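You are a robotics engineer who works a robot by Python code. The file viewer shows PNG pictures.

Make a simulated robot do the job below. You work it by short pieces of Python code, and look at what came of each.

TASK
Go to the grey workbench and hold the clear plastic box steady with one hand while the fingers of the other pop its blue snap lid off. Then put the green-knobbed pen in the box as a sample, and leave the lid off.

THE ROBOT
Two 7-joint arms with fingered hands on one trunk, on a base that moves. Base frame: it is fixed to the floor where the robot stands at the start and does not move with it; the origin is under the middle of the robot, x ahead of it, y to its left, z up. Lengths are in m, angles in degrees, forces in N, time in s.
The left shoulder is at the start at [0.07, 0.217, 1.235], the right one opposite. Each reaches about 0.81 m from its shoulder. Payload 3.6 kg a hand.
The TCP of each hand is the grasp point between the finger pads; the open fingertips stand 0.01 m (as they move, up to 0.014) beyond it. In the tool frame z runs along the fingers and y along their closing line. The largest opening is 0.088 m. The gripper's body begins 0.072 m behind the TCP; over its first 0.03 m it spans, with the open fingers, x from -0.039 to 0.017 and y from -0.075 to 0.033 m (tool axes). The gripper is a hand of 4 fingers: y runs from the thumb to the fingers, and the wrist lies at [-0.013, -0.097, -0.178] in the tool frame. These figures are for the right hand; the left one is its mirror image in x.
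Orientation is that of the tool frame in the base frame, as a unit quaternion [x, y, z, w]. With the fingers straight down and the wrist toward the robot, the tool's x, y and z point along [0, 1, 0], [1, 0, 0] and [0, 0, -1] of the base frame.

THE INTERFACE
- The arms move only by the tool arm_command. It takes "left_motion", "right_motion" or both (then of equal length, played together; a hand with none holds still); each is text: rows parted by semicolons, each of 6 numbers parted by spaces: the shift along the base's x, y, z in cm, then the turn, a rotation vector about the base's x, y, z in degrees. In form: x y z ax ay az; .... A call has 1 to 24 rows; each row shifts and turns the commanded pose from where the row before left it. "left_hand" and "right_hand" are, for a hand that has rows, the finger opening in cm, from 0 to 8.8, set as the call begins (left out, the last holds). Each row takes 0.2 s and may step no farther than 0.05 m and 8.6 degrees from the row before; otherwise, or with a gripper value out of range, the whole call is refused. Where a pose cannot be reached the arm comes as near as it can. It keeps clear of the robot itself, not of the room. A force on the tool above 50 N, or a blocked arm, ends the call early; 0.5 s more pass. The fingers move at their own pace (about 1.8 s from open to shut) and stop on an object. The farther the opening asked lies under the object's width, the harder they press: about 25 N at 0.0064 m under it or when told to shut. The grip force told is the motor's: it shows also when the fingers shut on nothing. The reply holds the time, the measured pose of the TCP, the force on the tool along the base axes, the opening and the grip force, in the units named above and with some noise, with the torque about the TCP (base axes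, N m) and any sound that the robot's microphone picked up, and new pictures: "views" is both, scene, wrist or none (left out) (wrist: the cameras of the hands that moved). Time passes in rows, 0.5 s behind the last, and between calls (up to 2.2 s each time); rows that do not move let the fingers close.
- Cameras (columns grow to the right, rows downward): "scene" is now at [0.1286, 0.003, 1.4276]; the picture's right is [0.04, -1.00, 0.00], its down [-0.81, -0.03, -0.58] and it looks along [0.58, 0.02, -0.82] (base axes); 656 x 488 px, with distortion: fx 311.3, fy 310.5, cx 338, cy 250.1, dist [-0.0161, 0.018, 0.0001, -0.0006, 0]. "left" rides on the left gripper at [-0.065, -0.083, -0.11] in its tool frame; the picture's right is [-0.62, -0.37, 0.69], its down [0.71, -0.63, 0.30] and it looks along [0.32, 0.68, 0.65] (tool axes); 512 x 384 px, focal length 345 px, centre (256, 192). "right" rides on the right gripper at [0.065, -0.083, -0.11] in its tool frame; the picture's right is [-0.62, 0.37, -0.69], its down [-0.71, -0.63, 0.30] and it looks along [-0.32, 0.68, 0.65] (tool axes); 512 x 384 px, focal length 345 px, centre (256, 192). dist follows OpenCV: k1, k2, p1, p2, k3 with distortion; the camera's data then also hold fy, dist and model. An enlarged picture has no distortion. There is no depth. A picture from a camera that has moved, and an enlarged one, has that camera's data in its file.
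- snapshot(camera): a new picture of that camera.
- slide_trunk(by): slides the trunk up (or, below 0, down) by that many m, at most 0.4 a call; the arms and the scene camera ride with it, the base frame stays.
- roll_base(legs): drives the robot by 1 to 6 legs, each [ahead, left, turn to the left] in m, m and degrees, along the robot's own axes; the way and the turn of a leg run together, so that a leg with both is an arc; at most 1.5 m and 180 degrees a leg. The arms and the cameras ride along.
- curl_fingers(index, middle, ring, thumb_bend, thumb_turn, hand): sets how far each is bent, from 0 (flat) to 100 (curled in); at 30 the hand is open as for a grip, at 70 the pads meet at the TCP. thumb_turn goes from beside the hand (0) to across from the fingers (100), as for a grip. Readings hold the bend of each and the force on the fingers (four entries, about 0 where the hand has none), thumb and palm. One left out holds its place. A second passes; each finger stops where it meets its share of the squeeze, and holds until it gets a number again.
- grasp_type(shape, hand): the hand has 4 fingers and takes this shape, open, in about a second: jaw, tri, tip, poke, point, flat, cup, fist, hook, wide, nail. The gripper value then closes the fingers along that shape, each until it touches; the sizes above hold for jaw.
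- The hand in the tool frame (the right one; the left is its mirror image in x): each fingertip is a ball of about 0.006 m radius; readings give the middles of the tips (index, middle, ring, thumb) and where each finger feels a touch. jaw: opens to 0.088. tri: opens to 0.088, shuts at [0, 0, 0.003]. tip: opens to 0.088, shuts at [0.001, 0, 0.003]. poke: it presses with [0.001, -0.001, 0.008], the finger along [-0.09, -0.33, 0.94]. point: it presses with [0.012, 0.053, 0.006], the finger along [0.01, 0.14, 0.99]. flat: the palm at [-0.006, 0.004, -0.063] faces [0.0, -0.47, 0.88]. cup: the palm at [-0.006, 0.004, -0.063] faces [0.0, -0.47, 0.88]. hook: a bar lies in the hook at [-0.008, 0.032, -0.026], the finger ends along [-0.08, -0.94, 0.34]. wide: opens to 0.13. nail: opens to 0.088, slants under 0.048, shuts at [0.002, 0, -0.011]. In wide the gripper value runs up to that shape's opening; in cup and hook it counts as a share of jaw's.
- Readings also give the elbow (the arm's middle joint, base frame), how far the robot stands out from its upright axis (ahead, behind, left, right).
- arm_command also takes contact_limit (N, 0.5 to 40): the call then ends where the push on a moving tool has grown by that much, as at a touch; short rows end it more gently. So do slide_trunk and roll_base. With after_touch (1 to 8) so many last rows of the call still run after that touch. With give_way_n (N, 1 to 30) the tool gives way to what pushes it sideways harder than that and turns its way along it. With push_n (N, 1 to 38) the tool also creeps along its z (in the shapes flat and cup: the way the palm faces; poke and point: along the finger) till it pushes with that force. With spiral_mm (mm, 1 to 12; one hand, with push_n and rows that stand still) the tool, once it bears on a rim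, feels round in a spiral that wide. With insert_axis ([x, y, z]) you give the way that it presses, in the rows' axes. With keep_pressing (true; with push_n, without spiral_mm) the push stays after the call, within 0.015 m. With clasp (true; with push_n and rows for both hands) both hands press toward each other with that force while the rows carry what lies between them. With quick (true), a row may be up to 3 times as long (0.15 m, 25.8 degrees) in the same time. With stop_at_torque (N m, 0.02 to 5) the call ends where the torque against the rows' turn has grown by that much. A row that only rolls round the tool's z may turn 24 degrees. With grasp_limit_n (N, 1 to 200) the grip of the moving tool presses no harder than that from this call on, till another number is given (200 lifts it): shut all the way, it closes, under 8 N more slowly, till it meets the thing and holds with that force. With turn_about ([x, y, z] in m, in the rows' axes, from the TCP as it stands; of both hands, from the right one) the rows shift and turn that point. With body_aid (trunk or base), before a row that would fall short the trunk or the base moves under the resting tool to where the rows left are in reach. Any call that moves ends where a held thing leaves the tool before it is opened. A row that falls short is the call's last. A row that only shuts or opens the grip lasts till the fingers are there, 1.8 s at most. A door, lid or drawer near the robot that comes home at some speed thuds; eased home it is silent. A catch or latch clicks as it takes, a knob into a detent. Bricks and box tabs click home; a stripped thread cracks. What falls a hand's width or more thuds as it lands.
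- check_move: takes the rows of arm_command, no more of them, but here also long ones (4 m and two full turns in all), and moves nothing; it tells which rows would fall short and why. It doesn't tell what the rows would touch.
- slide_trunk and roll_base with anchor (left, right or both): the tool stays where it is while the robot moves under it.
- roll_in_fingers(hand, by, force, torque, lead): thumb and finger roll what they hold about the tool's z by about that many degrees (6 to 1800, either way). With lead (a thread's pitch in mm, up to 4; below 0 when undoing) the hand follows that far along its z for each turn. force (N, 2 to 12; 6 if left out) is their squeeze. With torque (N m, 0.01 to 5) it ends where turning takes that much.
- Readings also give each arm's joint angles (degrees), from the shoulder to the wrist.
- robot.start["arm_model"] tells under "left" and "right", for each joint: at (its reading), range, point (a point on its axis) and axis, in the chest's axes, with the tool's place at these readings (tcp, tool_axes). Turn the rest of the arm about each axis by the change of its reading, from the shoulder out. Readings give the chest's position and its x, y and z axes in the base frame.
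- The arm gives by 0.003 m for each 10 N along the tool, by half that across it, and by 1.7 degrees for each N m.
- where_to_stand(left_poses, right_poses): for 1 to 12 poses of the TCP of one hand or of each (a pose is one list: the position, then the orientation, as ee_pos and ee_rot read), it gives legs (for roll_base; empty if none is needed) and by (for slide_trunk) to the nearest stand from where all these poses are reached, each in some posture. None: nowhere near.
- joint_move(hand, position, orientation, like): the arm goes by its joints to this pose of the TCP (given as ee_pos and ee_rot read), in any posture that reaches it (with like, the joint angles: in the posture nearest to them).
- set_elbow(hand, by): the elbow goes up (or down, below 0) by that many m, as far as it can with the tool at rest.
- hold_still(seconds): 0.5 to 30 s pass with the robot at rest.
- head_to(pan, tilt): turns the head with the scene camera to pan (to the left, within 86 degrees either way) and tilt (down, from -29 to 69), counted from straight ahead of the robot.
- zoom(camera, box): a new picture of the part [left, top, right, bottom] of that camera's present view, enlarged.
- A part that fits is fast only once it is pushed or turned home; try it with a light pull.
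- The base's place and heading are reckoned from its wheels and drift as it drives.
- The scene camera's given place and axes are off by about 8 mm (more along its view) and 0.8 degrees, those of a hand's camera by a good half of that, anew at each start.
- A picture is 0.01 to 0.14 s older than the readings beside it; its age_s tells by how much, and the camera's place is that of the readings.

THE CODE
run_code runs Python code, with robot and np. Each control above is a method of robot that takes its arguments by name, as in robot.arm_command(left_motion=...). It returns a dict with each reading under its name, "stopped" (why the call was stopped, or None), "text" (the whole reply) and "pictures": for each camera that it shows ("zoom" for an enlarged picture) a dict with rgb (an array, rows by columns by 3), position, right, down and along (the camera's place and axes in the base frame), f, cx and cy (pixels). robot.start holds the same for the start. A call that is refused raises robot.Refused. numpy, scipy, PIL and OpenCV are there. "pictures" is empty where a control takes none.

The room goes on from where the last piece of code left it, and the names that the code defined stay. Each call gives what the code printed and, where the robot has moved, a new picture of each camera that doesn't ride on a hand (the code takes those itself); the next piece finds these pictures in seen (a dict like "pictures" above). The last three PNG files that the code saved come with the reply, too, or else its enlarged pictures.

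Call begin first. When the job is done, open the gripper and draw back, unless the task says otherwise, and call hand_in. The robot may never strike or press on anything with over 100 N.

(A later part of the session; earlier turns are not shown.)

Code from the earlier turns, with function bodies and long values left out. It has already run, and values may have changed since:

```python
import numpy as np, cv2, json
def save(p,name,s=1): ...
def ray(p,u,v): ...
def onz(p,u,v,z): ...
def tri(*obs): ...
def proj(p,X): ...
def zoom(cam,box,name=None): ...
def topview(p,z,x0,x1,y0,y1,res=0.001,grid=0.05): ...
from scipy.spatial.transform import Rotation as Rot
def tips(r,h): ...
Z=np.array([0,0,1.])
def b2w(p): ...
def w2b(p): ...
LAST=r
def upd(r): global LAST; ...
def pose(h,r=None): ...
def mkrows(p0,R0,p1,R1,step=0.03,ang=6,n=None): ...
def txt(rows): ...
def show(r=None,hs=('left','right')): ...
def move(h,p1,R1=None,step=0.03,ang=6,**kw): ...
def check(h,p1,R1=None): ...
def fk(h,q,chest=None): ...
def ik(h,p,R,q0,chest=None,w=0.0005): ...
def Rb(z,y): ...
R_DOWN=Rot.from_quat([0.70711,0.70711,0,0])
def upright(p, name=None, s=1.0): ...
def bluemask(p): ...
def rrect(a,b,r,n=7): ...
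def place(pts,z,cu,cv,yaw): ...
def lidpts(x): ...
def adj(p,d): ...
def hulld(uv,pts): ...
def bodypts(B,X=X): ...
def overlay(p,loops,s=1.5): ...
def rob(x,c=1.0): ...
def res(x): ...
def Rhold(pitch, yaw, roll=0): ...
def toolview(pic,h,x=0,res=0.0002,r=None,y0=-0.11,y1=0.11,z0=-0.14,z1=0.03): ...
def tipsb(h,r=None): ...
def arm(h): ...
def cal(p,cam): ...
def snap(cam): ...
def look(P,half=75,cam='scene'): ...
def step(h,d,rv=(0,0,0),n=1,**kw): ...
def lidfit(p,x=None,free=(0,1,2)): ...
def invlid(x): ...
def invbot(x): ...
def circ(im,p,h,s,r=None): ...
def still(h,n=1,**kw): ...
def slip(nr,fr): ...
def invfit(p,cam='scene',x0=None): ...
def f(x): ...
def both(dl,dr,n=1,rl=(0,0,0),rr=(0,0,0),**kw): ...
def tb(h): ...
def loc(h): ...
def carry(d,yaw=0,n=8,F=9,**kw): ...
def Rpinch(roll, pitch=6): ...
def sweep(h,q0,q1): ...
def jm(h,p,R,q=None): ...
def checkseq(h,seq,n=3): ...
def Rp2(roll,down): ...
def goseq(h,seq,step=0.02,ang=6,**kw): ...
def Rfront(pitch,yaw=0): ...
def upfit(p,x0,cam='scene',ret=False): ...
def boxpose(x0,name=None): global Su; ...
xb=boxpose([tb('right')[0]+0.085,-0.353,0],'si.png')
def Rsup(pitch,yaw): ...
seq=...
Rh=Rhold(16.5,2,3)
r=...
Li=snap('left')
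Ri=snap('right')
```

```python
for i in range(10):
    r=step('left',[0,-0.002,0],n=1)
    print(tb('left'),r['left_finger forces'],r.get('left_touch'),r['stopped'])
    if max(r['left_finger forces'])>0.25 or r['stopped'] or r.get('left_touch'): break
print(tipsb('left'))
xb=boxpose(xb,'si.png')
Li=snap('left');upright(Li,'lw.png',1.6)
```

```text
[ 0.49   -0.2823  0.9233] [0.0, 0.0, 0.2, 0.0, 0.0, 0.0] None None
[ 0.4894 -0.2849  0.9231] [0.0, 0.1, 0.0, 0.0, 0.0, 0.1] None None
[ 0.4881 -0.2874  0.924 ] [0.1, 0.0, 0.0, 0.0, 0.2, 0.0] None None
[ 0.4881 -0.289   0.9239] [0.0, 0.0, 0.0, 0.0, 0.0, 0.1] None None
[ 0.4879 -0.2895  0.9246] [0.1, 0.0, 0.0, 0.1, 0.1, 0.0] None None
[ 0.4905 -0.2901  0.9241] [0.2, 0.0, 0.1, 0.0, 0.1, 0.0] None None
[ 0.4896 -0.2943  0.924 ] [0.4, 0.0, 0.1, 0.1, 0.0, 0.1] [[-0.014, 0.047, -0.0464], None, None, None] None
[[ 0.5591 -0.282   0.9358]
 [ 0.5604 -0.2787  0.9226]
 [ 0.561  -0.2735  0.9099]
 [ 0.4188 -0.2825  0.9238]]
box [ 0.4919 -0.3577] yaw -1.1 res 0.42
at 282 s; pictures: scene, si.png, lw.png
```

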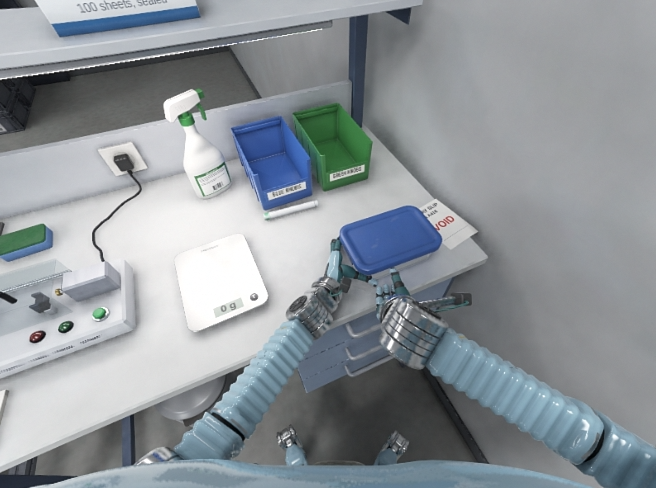

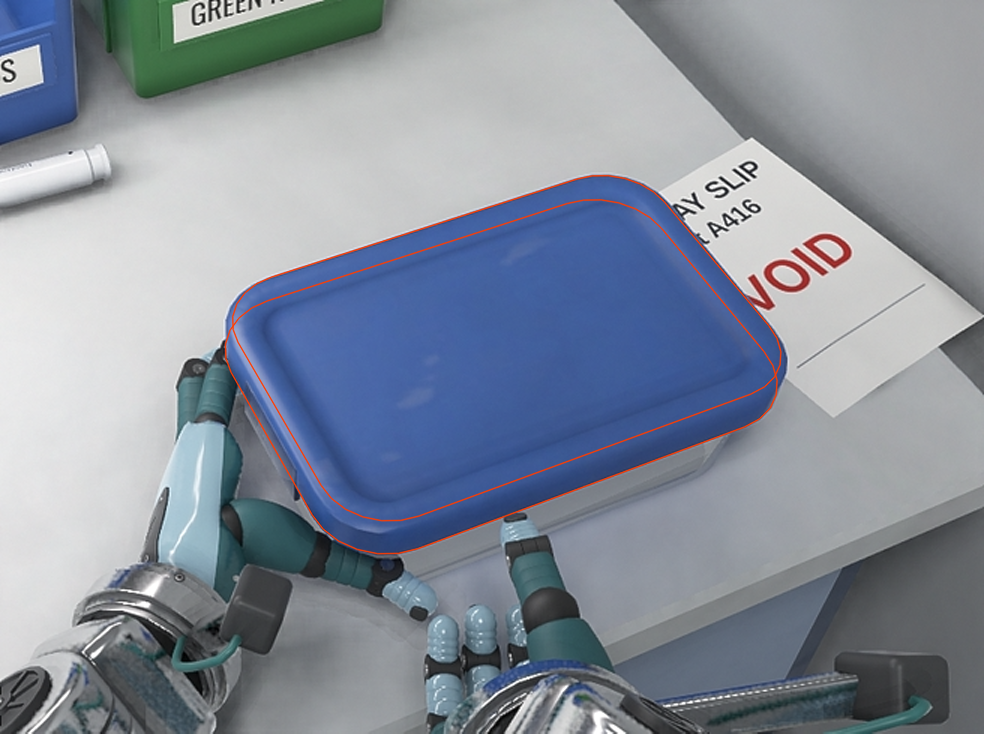

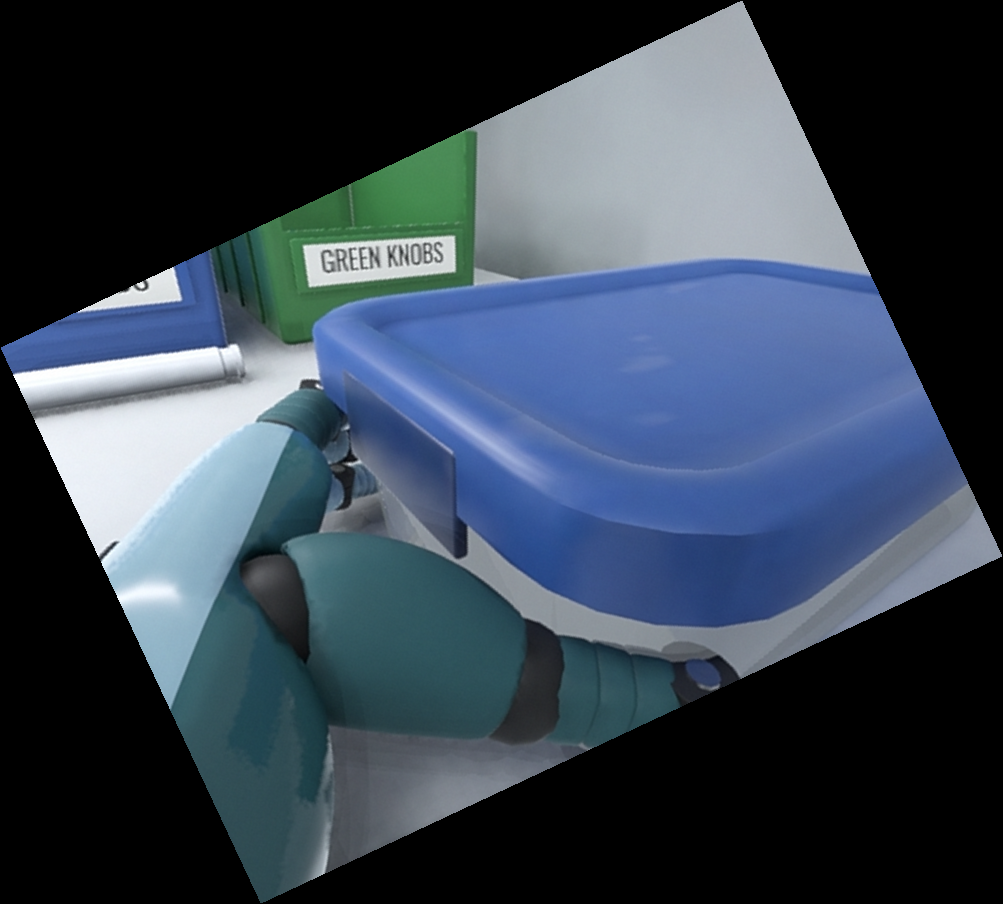

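```python
r=step('left',[0,0.001,-0.0022],rv=(0,1.2,0),n=2);print(tipsb('left'),r['left_finger forces'],r.get('left_touch'));show(hs=['left'])
for i in range(6):
    r=step('left',[0,-0.0015,0],n=1)
    print(tb('left'),r['left_finger forces'],r.get('left_touch'),r['stopped'])
    if max(r['left_finger forces'])>0.25 or r['stopped'] or r.get('left_touch'): break
print(tipsb('left'))
xb=boxpose(xb,'si.png')
```

```text
[[ 0.5582 -0.2825  0.9333]
 [ 0.5595 -0.2777  0.9199]
 [ 0.5598 -0.2724  0.9072]
 [ 0.4181 -0.2827  0.9238]] [0.0, 0.0, 0.1, 0.0, 0.0, 0.0] None
left tcp_b [ 0.4889 -0.2939  0.9227] F_b [ 0.3  0.3 -0.7] T_b [ 0.02 -0.01  0.05] open 0.1291 grip 0.1 ff [0.0, 0.0, 0.1, 0.0, 0.0, 0.0] bend [13.0, 15.0, 12.0, 0.0, 100.0]
    elbow_b [0.1977 0.1311 1.0337] q [6.5, 0.0, -29.8, 76.1, -40.9, -5.2, 123.1]
    left joints allow a turn about the tool's z of [0.0, -150.0]
[ 0.4886 -0.2956  0.9239] [0.0, 0.1, 0.0, 0.0, 0.4, 0.0] [None, None, None, [-0.0022, -0.0501, -0.0164]] None
[[ 0.5579 -0.2844  0.9345]
 [ 0.5592 -0.2796  0.9211]
 [ 0.5595 -0.2744  0.9084]
 [ 0.4177 -0.2842  0.925 ]]
box [ 0.4921 -0.3589] yaw -0.9 res 0.41
at 284 s; pictures: scene, si.png
```

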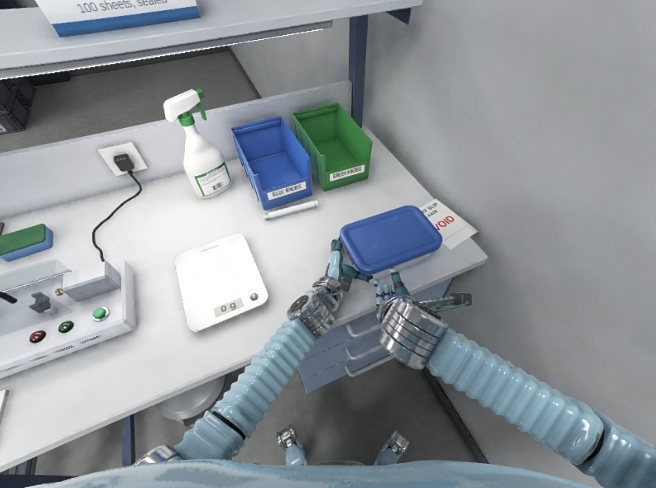

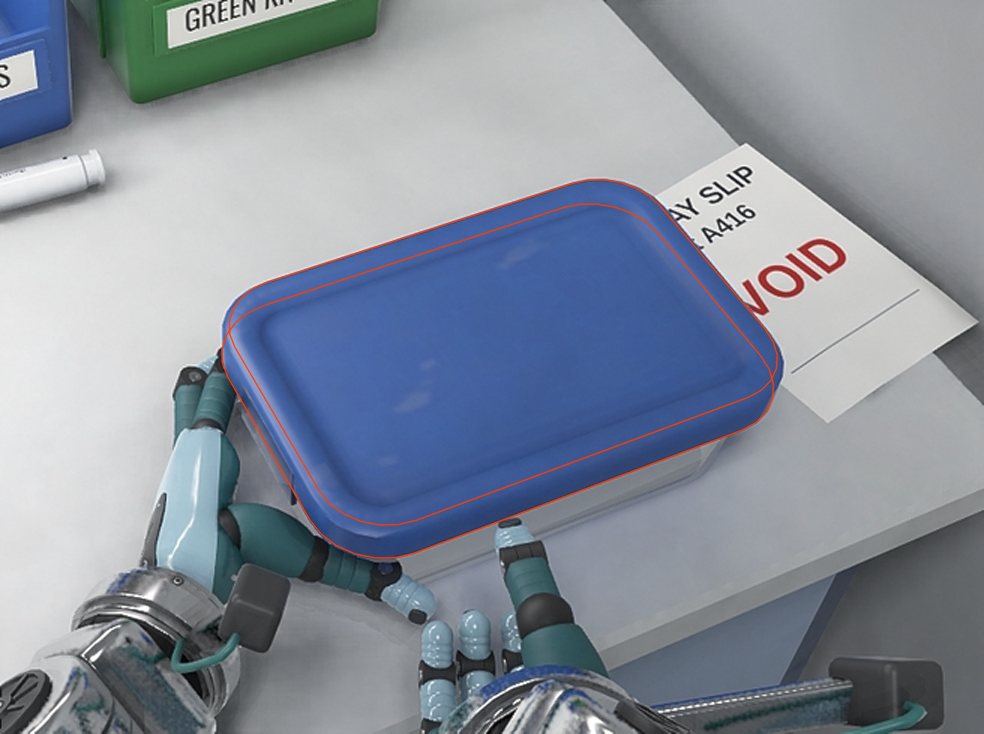

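```python
r=still('left',3,left_hand=12.2);show(hs=['left']);print(tipsb('left'))
Rr=Rsup(16,-22);nn=np.array([-np.cos(np.radians(22)),np.sin(np.radians(22)),0])
still('right',3,right_hand=2.6);tp=tips(LAST,'right');mid=w2b(Rr.apply((tp[0]+tp[1])/2));print(tp,mid)
def corner(x):
    c,s_=np.cos(x[2]),np.sin(x[2]);return np.array([x[0]-0.04*c-0.075*s_,x[1]-0.04*s_+0.075*c,0])
xb=boxpose(xb)
Pr=corner(xb)+0.0262*nn+[0,0,0.9435]-mid;print(Pr)
print(checkseq('right',[(Pr+0.03*nn,Rr),(Pr,Rr),(Pr+[0,0,0.03],Rr)]))
r=move('right',b2w(Pr+0.03*nn),Rr,step=0.01,contact_limit=4);show();print(tipsb('right'))
Li=snap('left');upright(Li,'lw.png',1.6)
Ri=look(b2w(corner(xb)+[-0.02,0,0.95]),130,'right');upright(Ri,'rw.png',1.6)
```

```text
left tcp_b [ 0.4891 -0.2953  0.924 ] F_b [0.2 0.5 0.1] T_b [ 0.   -0.02  0.03] open 0.121 grip 5.2 ff [0.9, 0.0, 0.1, 0.0, 0.6, 0.0] bend [20.0, 19.0, 20.0, 0.0, 100.0]
    elbow_b [0.201  0.1294 1.0321] q [6.7, -0.4, -29.7, 75.8, -41.0, -5.1, 123.0]
    left_mean force [0.06, 0.34, -0.13]
    left_touch [[-0.0064, 0.0601, -0.0035], None, None, [-0.0004, -0.058, -0.0059]]
    right_mean force [0.19, -0.1, 0.21]
    left joints allow a turn about the tool's z of [0.0, -150.0]
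[[ 0.5529 -0.2886  0.9329]
 [ 0.5547 -0.2834  0.9202]
 [ 0.5513 -0.28    0.9057]
 [ 0.4248 -0.2898  0.9237]]
[[ 0.0059  0.0187  0.0037]
 [-0.0085  0.019   0.0031]
 [-0.0227  0.02    0.0002]
 [-0.0008 -0.0203  0.0023]] [-0.0013  0.0019 -0.0191]
box [ 0.4893 -0.3661] yaw -0.4 res 0.32
[ 0.4268 -0.2829  0.9626]
every row is in reach
right fingertips at the last pose, as now bent (base frame): [[0.503, -0.084, 0.973], [0.503, -0.07, 0.973], [0.499, -0.057, 0.973], [0.513, -0.079, 1.01]]
STOPPED: stopped in row 3 (left hand): the held thing left the tool; the commanded pose is now the measured one
left tcp_b [ 0.4885 -0.2958  0.9238] F_b [ 0.2  0.1 -0.3] T_b [-0.03  0.03  0.02] open 0.1213 grip 0.1 ff [0.0, 0.0, 0.1, 0.0, 0.0, 0.1] bend [16.0, 18.0, 15.0, 0.0, 100.0]
    elbow_b [0.201  0.1294 1.0321] q [6.7, -0.4, -29.7, 75.7, -41.0, -5.1, 123.0]
right tcp_b [ 0.3846 -0.2825  0.9776] F_b [-0.9 -1.6 -0.1] T_b [-0.02 -0.01  0.02] open 0.027 grip 0.0 ff [0.1, 0.0, 0.1, 0.0, 0.0, 0.0] bend [58.0, 58.0, 58.0, 58.0, 100.0]
    elbow_b [-0.023  -0.3874  1.0736] q [12.1, 35.7, -50.7, 123.7, -1.4, -78.1, -122.7]
    right joints allow a turn about the tool's z of [250.0, -90.0]
    stopped in row 3 (left hand) the held thing left the tool; the commanded pose is now the measured one
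[[ 0.3819 -0.2878  0.9585]
 [ 0.3867 -0.2742  0.9584]
 [ 0.3892 -0.2599  0.9581]
 [ 0.3911 -0.2843  0.9969]]
at 287 s; pictures: scene, lw.png, rw.png
```

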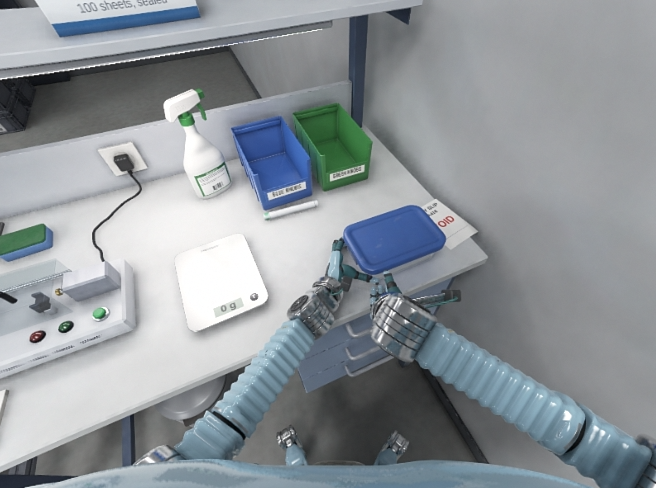

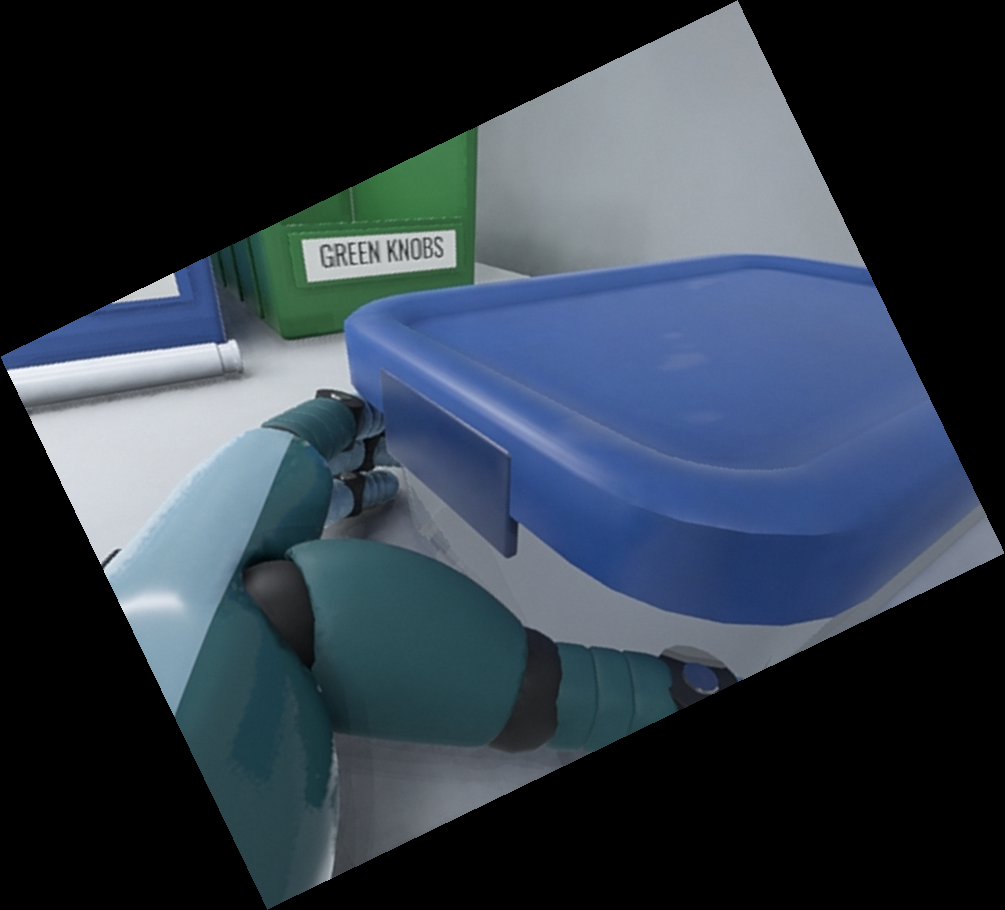

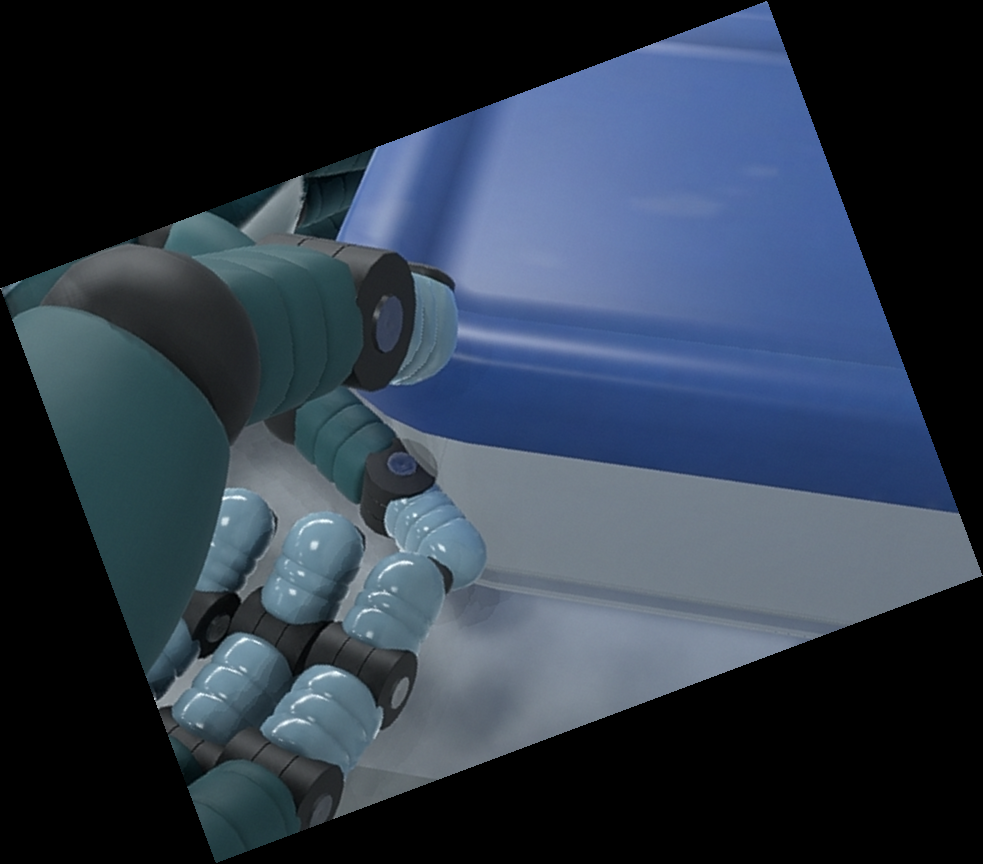

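```python
r=still('left',2,left_hand=13.0)
xb=boxpose(xb)
Pr=corner(xb)+0.0262*nn+[0,0,0.9425]-mid;print(Pr)
r=move('right',b2w(Pr+0.028*nn),Rr,step=0.01,contact_limit=4)
r=move('right',b2w(Pr+0.014*nn),Rr,step=0.004);show();print(tipsb('right'))
Ri=look(b2w(corner(xb)+[-0.02,0,0.95]),110,'right');upright(Ri,'rw.png',1.6)
Li=snap('left');upright(Li,'lw.png',1.6)
```

```text
box [ 0.4891 -0.3662] yaw -0.2 res 0.37
[ 0.4264 -0.2832  0.9616]
left tcp_b [ 0.489  -0.2957  0.9238] F_b [-0.5  0.6 -0.1] T_b [0.03 0.01 0.05] open 0.1295 grip 0.0 ff [0.0, 0.0, 0.1, 0.0, 0.1, 0.1] bend [13.0, 15.0, 12.0, 0.0, 100.0]
    elbow_b [0.1984 0.1319 1.0329] q [6.7, -0.3, -29.7, 75.7, -41.0, -5.1, 123.0]
right tcp_b [ 0.4126 -0.2767  0.9612] F_b [-0.1  0.4  0.5] T_b [-0.01  0.02  0.01] open 0.027 grip 0.0 ff [0.1, 0.1, 0.0, 0.0, 0.0, 0.0] bend [58.0, 58.0, 58.0, 58.0, 100.0]
    elbow_b [ 0.0062 -0.3724  1.0721] q [16.4, 30.3, -51.6, 115.7, 1.8, -78.3, -125.2]
    right joints allow a turn about the tool's z of [210.0, -100.0]
[[ 0.409  -0.2816  0.9422]
 [ 0.4137 -0.268   0.942 ]
 [ 0.4161 -0.2537  0.9418]
 [ 0.4201 -0.2787  0.9801]]
at 291 s; pictures: scene, rw.png, lw.png
```

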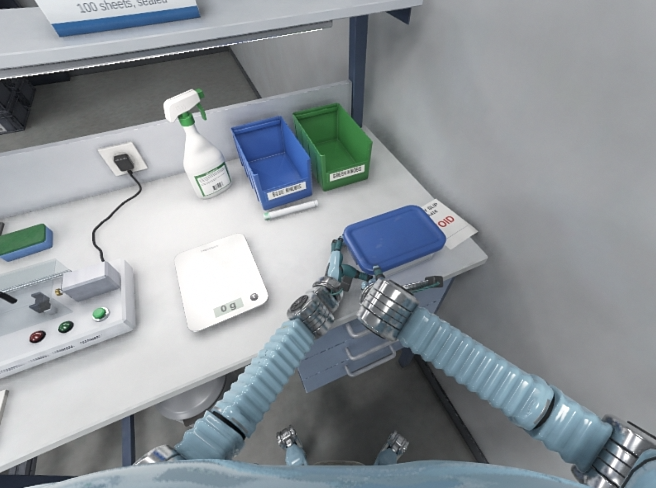

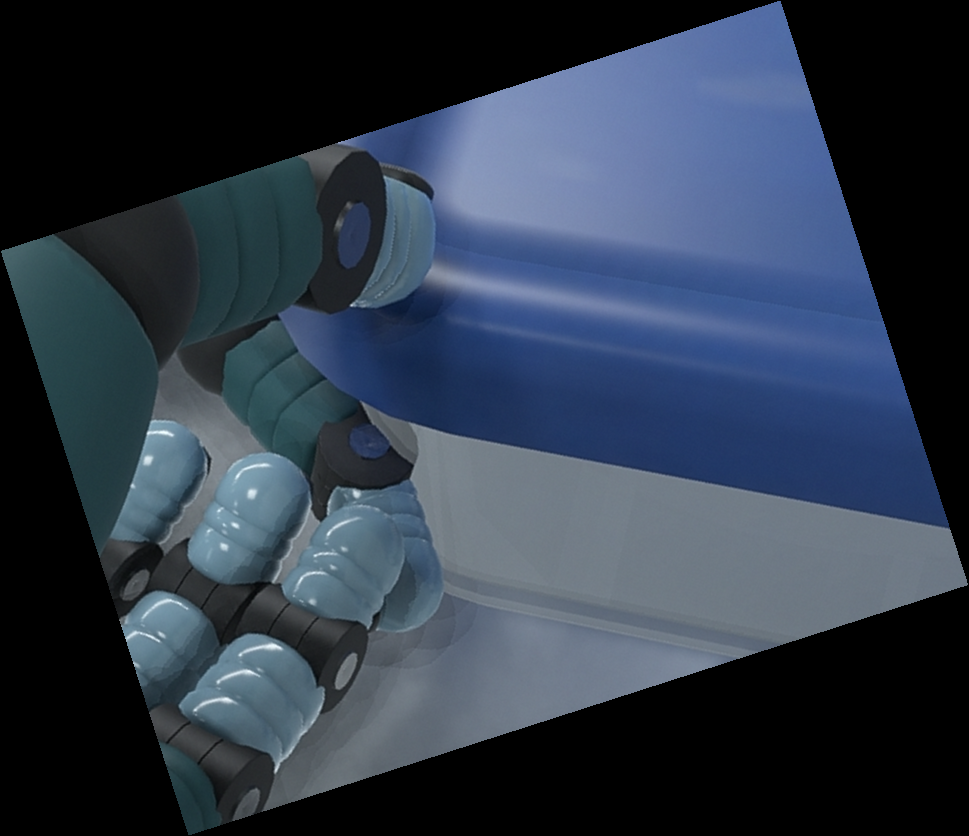

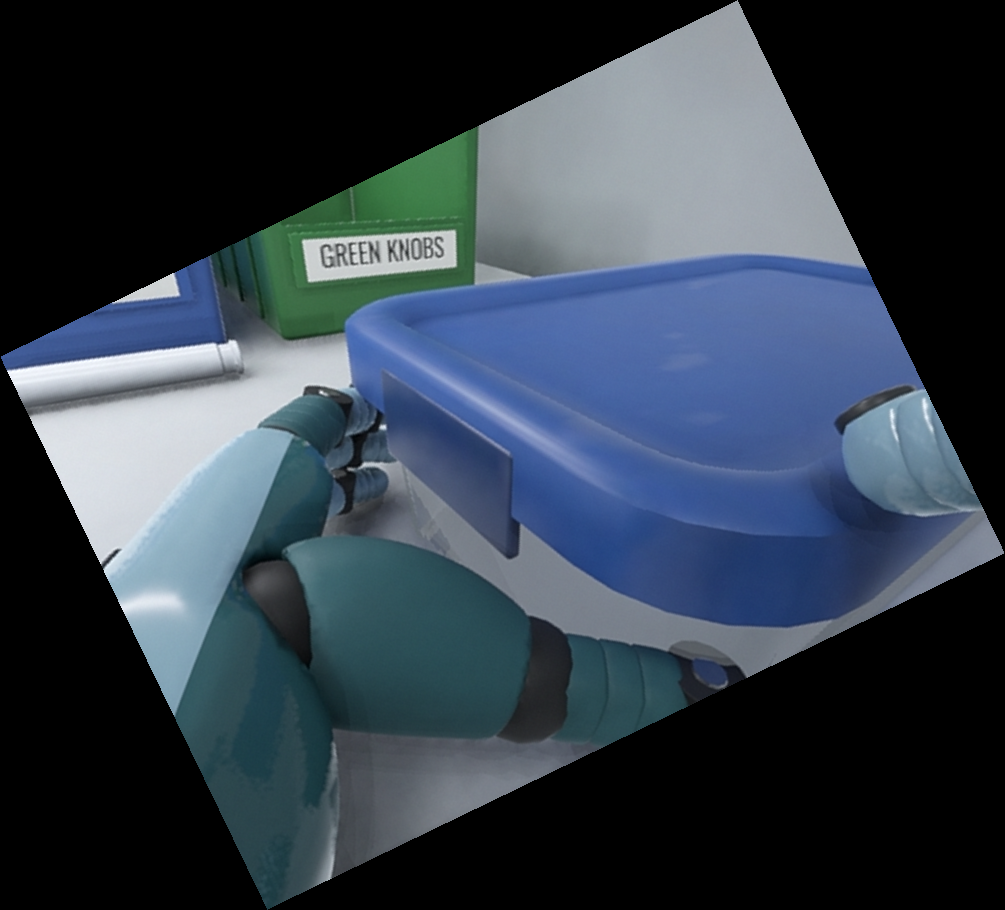

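```python
step('right',-0.005*nn+[0,0,0.0012],n=2)
for i in range(9):
    r=step('right',-0.0015*nn,n=1)
    print(tb('right'),r['right_finger forces'],r.get('right_touch'),r['left_finger forces'],r['stopped'])
    if max(r['right_finger forces'])>0.25 or r['stopped'] or r.get('right_touch'): break
print(tipsb('right'))
Ri=look(b2w(corner(xb)+[-0.02,0,0.95]),110,'right');upright(Ri,'rw.png',1.6)
Li=snap('left');upright(Li,'lw.png',1.6)
```

```text
[ 0.419  -0.2795  0.9629] [0.0, 0.0, 0.1, 0.0, 0.0, 0.0] None [0.0, 0.0, 0.0, 0.0, 0.0, 0.1] None
[ 0.4204 -0.281   0.9635] [0.0, 0.0, 0.1, 0.0, 0.0, 0.0] None [0.0, 0.1, 0.0, 0.1, 0.0, 0.1] None
[ 0.4226 -0.2808  0.9621] [0.1, 0.1, 0.0, 0.0, 0.0, 0.1] None [0.1, 0.1, 0.1, 0.1, 0.0, 0.1] None
[ 0.4233 -0.2816  0.9617] [0.1, 0.0, 0.0, 0.1, 0.1, 0.0] None [0.0, 0.0, 0.0, 0.1, 0.0, 0.0] None
[ 0.4243 -0.2815  0.962 ] [0.0, 0.0, 0.0, 0.1, 0.0, 0.1] None [0.0, 0.1, 0.0, 0.1, 0.1, 0.0] None
[ 0.4247 -0.2826  0.9623] [0.0, 0.1, 0.0, 0.0, 0.1, 0.0] None [0.0, 0.1, 0.0, 0.0, 0.1, 0.0] None
[ 0.4274 -0.2834  0.9617] [0.0, 0.0, 0.1, 0.0, 0.0, 0.1] None [0.0, 0.1, 0.0, 0.0, 0.0, 0.0] None
[ 0.4281 -0.2834  0.9642] [0.0, 0.0, 0.1, 0.0, 0.0, 0.0] None [0.0, 0.0, 0.1, 0.1, 0.1, 0.0] None
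[ 0.4294 -0.2846  0.9634] [0.4, 0.1, 0.0, 0.0, 0.0, 0.0] [[0.0056, 0.0199, 0.0097], None, None, None] [0.0, 0.0, 0.0, 0.0, 0.1, 0.0] None
[[ 0.4258 -0.2895  0.9444]
 [ 0.4305 -0.2759  0.9443]
 [ 0.4329 -0.2616  0.944 ]
 [ 0.4369 -0.2867  0.9823]]
at 296 s; pictures: scene, rw.png, lw.png
```

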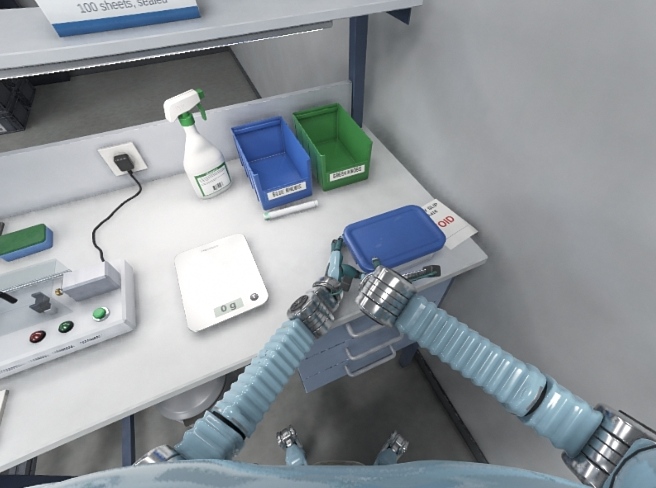

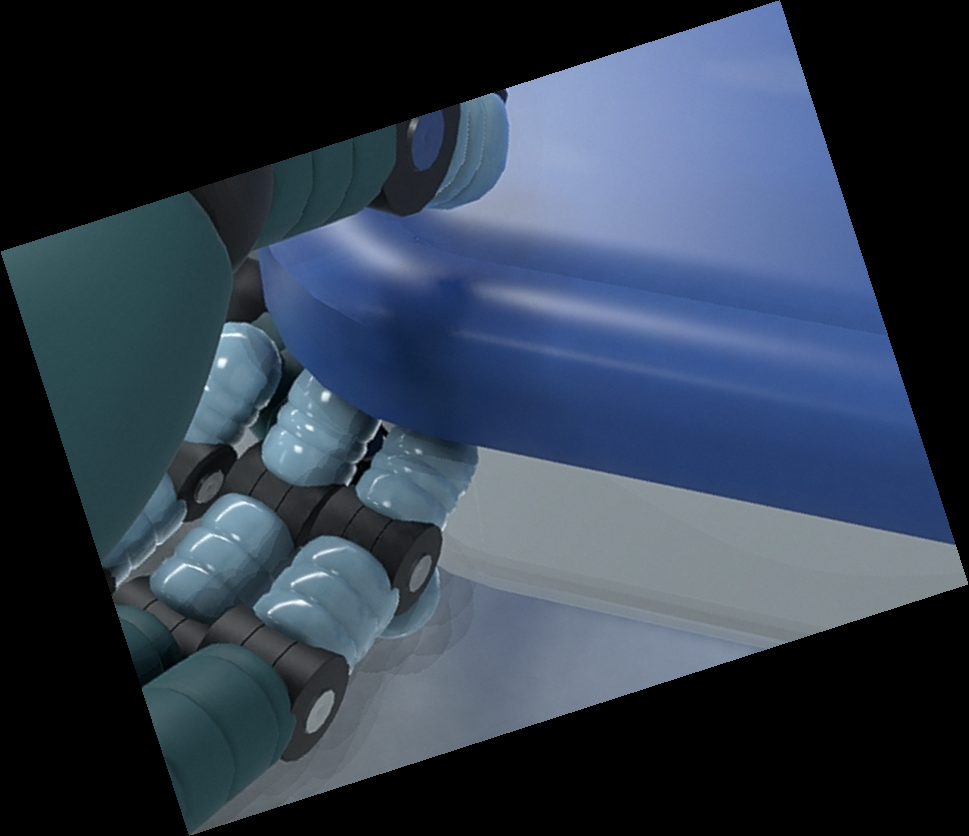

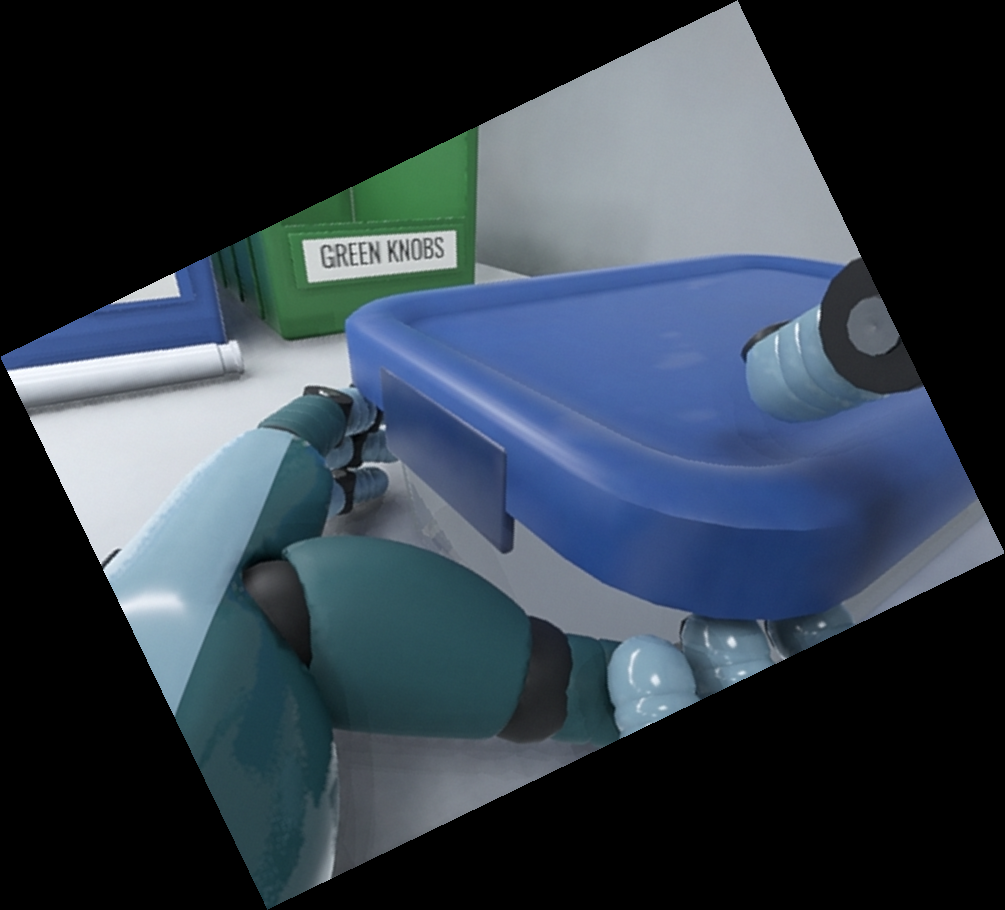

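```python
tp=tips(LAST,'right');p,R=pose('right');ab=R.apply((tp[0]+tp[1])/2)
ax=np.cross(Z,-nn)   # pitch axis (bench)
r=step('right',[0,0,-0.0003],rv=-5*ax,n=2,turn_about=[float(x) for x in ab]);print(tipsb('right'))
r=still('right',4,right_hand=1.7);show(hs=['right']);print(tipsb('right'))
Ri=look(b2w(corner(xb)+[-0.02,0,0.955]),120,'right');upright(Ri,'rw.png',1.6)
Li=snap('left');upright(Li,'lw.png',1.6)
```

```text
[[ 0.4259 -0.289   0.9447]
 [ 0.4307 -0.2754  0.9444]
 [ 0.4332 -0.2611  0.9439]
 [ 0.4343 -0.2848  0.9832]]
right tcp_b [ 0.4283 -0.2836  0.9633] F_b [-0.2  0.2 -0.7] T_b [-0.   -0.01 -0.01] open 0.0155 grip 1.0 ff [0.6, 0.0, 0.0, 0.1, 0.6, 0.0] bend [62.0, 64.0, 68.0, 62.0, 100.0]
    elbow_b [ 0.0054 -0.3742  1.0673] q [17.2, 29.9, -52.5, 113.2, -2.5, -73.9, -123.6]
    left_mean force [0.05, 0.13, -0.06]
    right_mean force [-0.55, -0.03, 0.54]
    right_touch [[0.0053, 0.009, 0.0016], None, None, [-0.0009, -0.0076, 0.0032]]
    right joints allow a turn about the tool's z of [200.0, -110.0]
[[ 0.4267 -0.2886  0.9485]
 [ 0.4325 -0.2757  0.9503]
 [ 0.4358 -0.2613  0.9553]
 [ 0.4324 -0.2856  0.9765]]
at 299 s; pictures: scene, rw.png, lw.png
```

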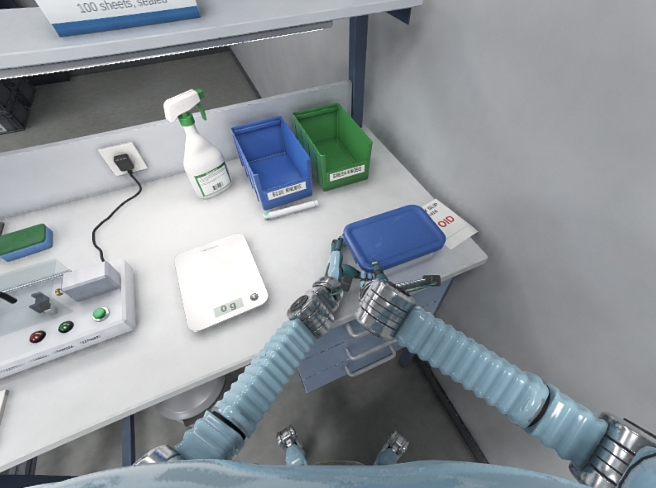

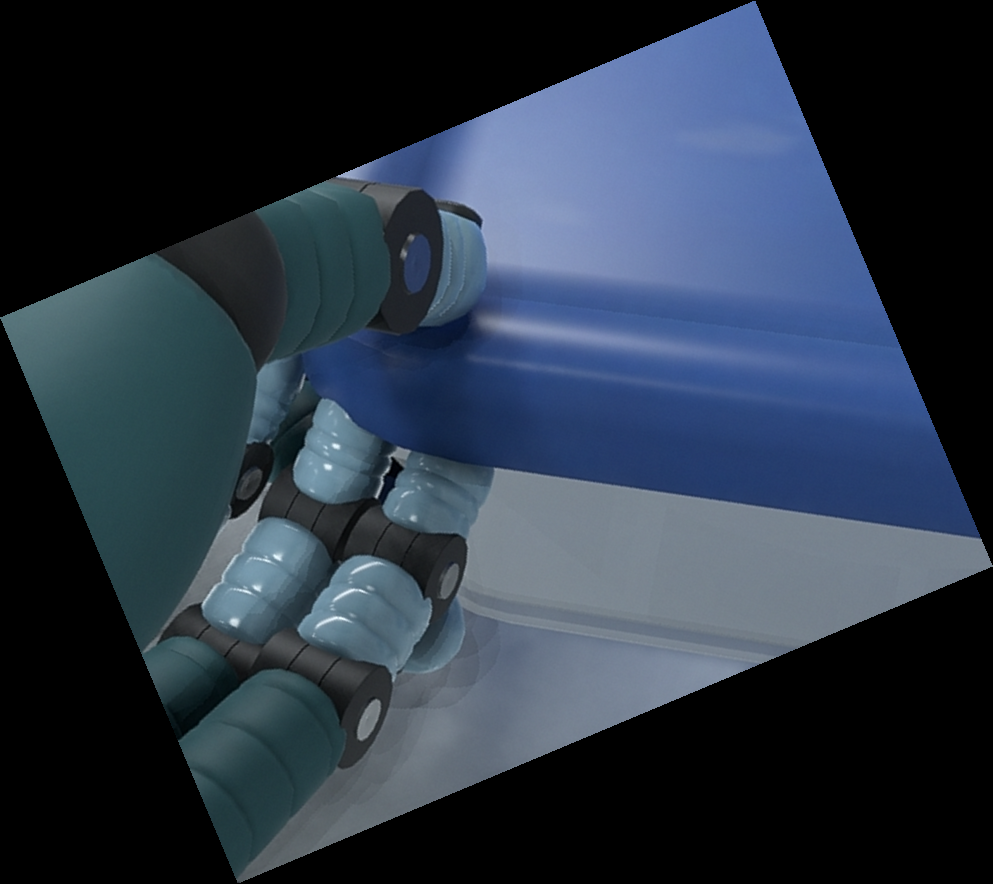

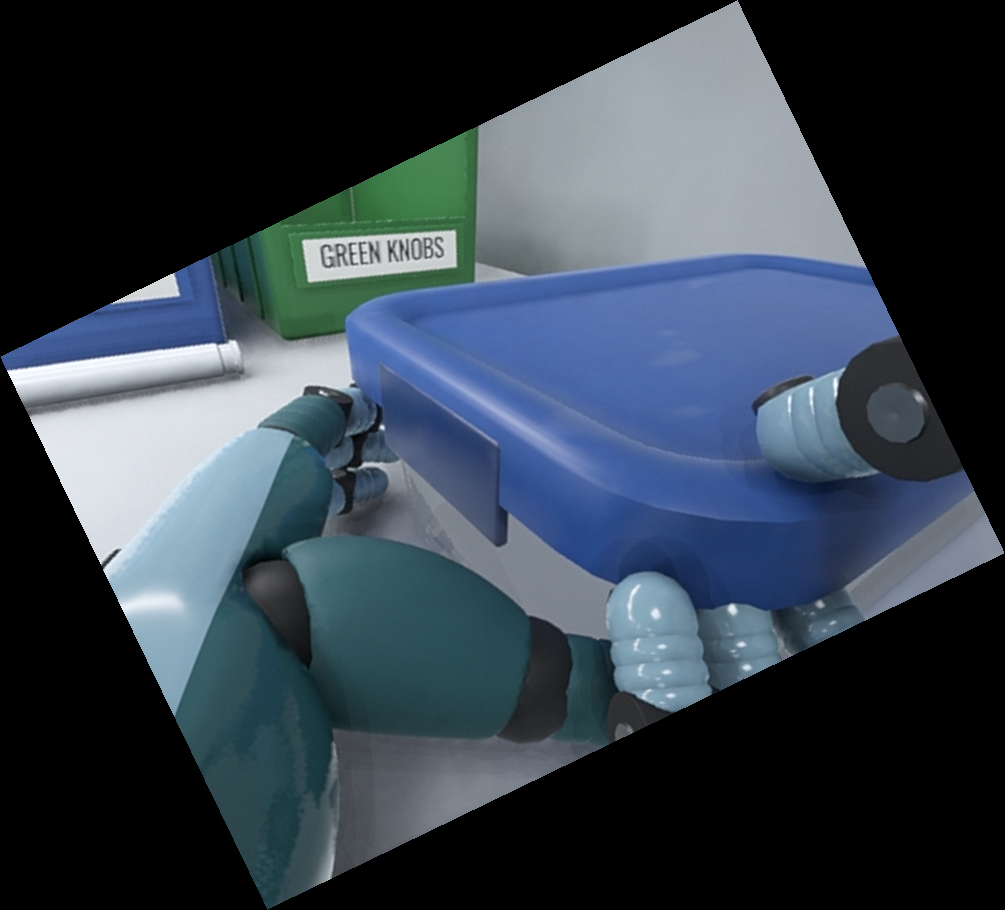

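```python
r=still('right',3,right_hand=2.6)
step('right',0.004*nn,n=2)
xb=boxpose(xb)
Rr=Rsup(11,-4);nn=np.array([-np.cos(np.radians(4)),np.sin(np.radians(4)),0])
tp=tips(LAST,'right');midm=w2b(Rr.apply(tp[1]))
cc=corner(xb);Pr=np.array([cc[0]-0.0275,cc[1]+0.002,0.9443])-midm;print(cc,Pr)
r=move('right',b2w(Pr),Rr,step=0.003,ang=4);print(tipsb('right'),r['right_finger forces'])
for i in range(6):
    if max(r['right_finger forces'])>0.25 or r['stopped'] or r.get('right_touch'): break
    r=step('right',-0.001*nn,n=1)
    print(tb('right'),r['right_finger forces'],r.get('right_touch'),r['left_finger forces'],r['stopped'])
step('right',0.0007*nn,n=1)
r=still('right',4,right_hand=1.5);show(hs=['right']);print(tipsb('right'))
Ri=look(b2w(corner(xb)+[-0.02,0,0.955]),120,'right');upright(Ri,'rw.png',1.6)
Li=snap('left');upright(Li,'lw.png',1.6)
```

```text
box [ 0.4914 -0.367 ] yaw -1.3 res 0.4
[ 0.4531 -0.2911  0.    ] [ 0.4256 -0.298   0.9631]
[[ 0.4249 -0.3031  0.9446]
 [ 0.4262 -0.289   0.9443]
 [ 0.4236 -0.275   0.9456]
 [ 0.4304 -0.2985  0.9827]] [0.1, 0.0, 0.0, 0.0, 0.1, 0.0]
right tcp_b [ 0.4232 -0.2974  0.9619] F_b [ 0.3 -0.1  0.3] T_b [-0.04 -0.01  0.04] open 0.0168 grip 3.3 ff [1.5, 0.9, 0.0, 0.0, 1.6, 0.0] bend [64.0, 64.0, 69.0, 62.0, 100.0]
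    elbow_b [-0.0229 -0.4195  1.1031] q [17.5, 42.7, -50.7, 116.4, 14.0, -57.8, -139.1]
    left_mean force [0.53, 0.04, -0.43]
    right_mean force [-0.27, -0.07, 0.34]
    right_touch [[0.0046, 0.0079, 0.0021], [-0.0092, 0.0089, 0.0016], None, [0.0005, -0.0093, 0.0026]]
    right joints allow a turn about the tool's z of [180.0, -140.0]
[[ 0.4233 -0.3021  0.949 ]
 [ 0.4238 -0.2888  0.9487]
 [ 0.4235 -0.2747  0.9542]
 [ 0.4278 -0.2979  0.9758]]
at 306 s; pictures: scene, rw.png, lw.png
```

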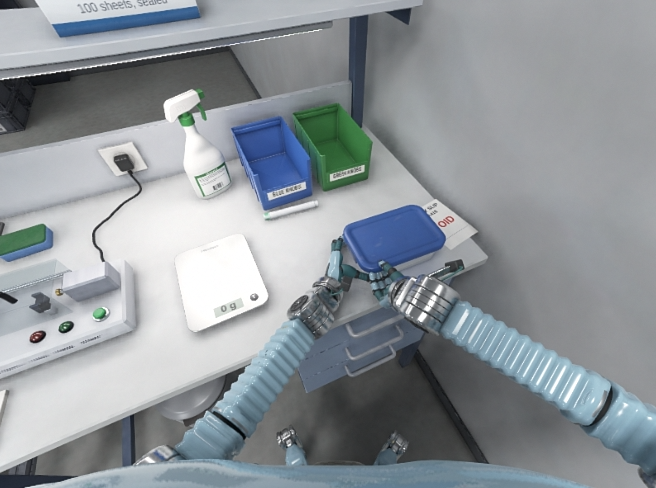

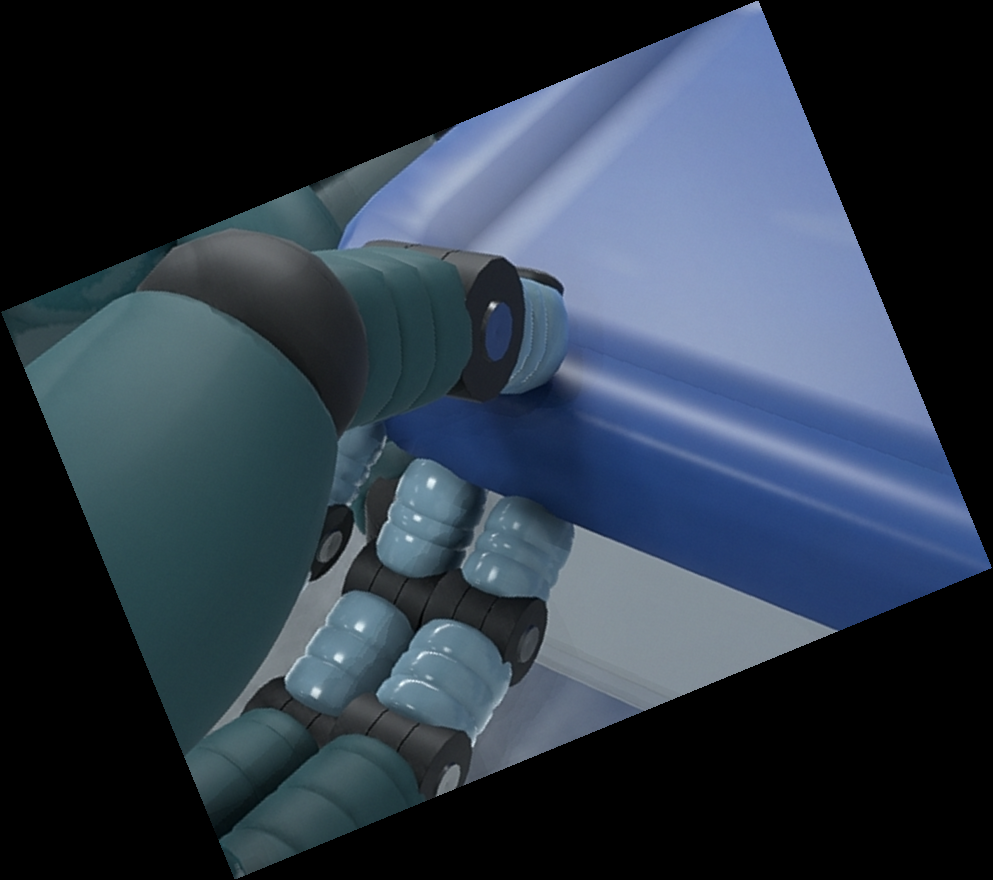

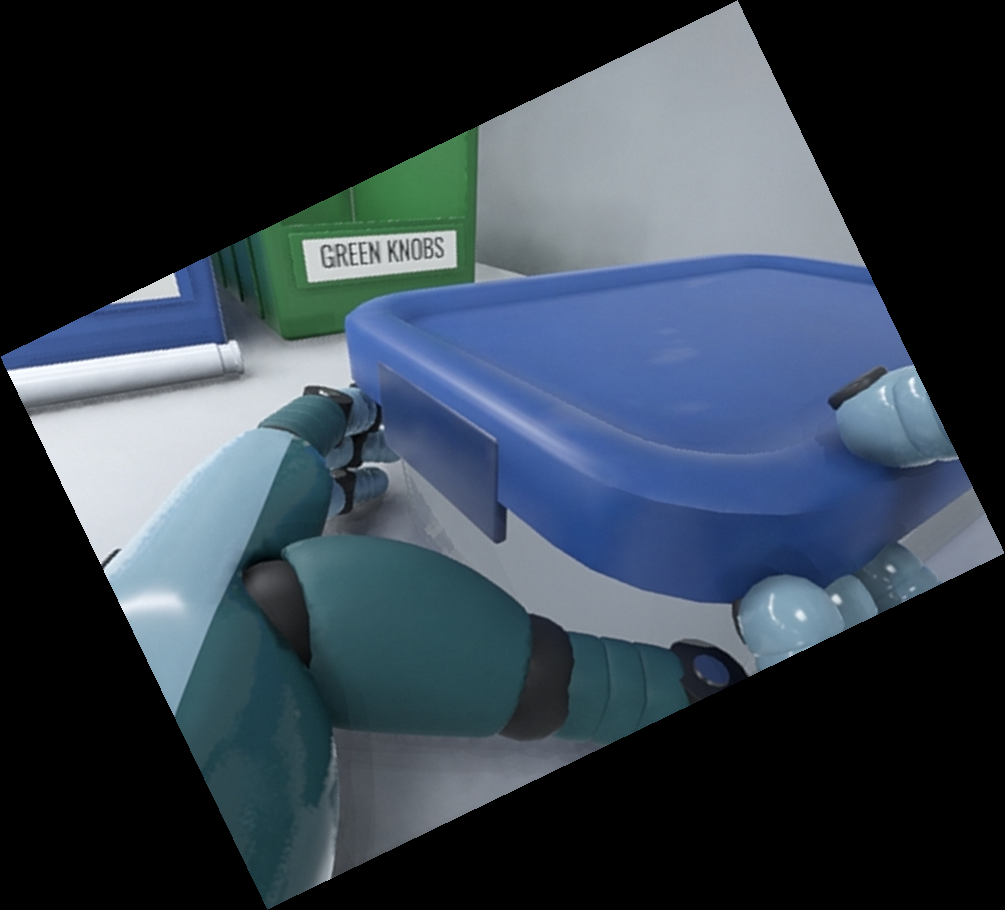

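```python
r=still('right',3,right_hand=2.6);print(r['stopped'])
step('right',[0,0,0.0005])
for i in range(9):
    r=step('right',-0.001*nn,n=1)
    print(tb('right'),r['right_finger forces'],r.get('right_touch'),r['left_finger forces'],r['stopped'])
    if max(r['right_finger forces'])>0.25 or r.get('right_touch'): break
print(tipsb('right'))
r=still('right',4,right_hand=1.4);show(hs=['right']);print(tipsb('right'))
Ri=look(b2w(corner(xb)+[-0.02,0,0.955]),120,'right');upright(Ri,'rw.png',1.6)
Li=snap('left');upright(Li,'lw.png',1.6)
xb=boxpose(xb)
```

```text
None
[ 0.425 -0.299  0.962] [0.0, 0.1, 0.0, 0.0, 0.0, 0.0] [None, [-0.0109, 0.0352, -0.0022], None, None] [0.0, 0.1, 0.1, 0.0, 0.0, 0.1] None
[[ 0.4252 -0.3038  0.944 ]
 [ 0.4247 -0.2899  0.9447]
 [ 0.425  -0.2757  0.95  ]
 [ 0.4306 -0.2996  0.9789]]
right tcp_b [ 0.425  -0.2991  0.9616] F_b [0.  0.5 0.4] T_b [-0.02 -0.02  0.03] open 0.016 grip 6.3 ff [3.3, 1.4, 0.0, 0.0, 4.0, 0.0] bend [64.0, 63.0, 68.0, 63.0, 100.0]
    elbow_b [-0.0222 -0.4161  1.1017] q [17.7, 42.6, -50.7, 116.2, 14.2, -57.8, -139.2]
    left_mean force [0.12, 0.25, -0.07]
    right_mean force [-0.02, -0.2, 0.08]
    right_touch [[0.0046, 0.0089, 0.0024], [-0.009, 0.0082, 0.0021], None, [-0.0001, -0.0085, 0.0036]]
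    right joints allow a turn about the tool's z of [180.0, -140.0]
[[ 0.4256 -0.3042  0.948 ]
 [ 0.4251 -0.2899  0.9478]
 [ 0.425  -0.2753  0.953 ]
 [ 0.4286 -0.2996  0.9733]]
box [ 0.4915 -0.367 ] yaw -1.3 res 0.44
at 310 s; pictures: scene, rw.png, lw.png
```

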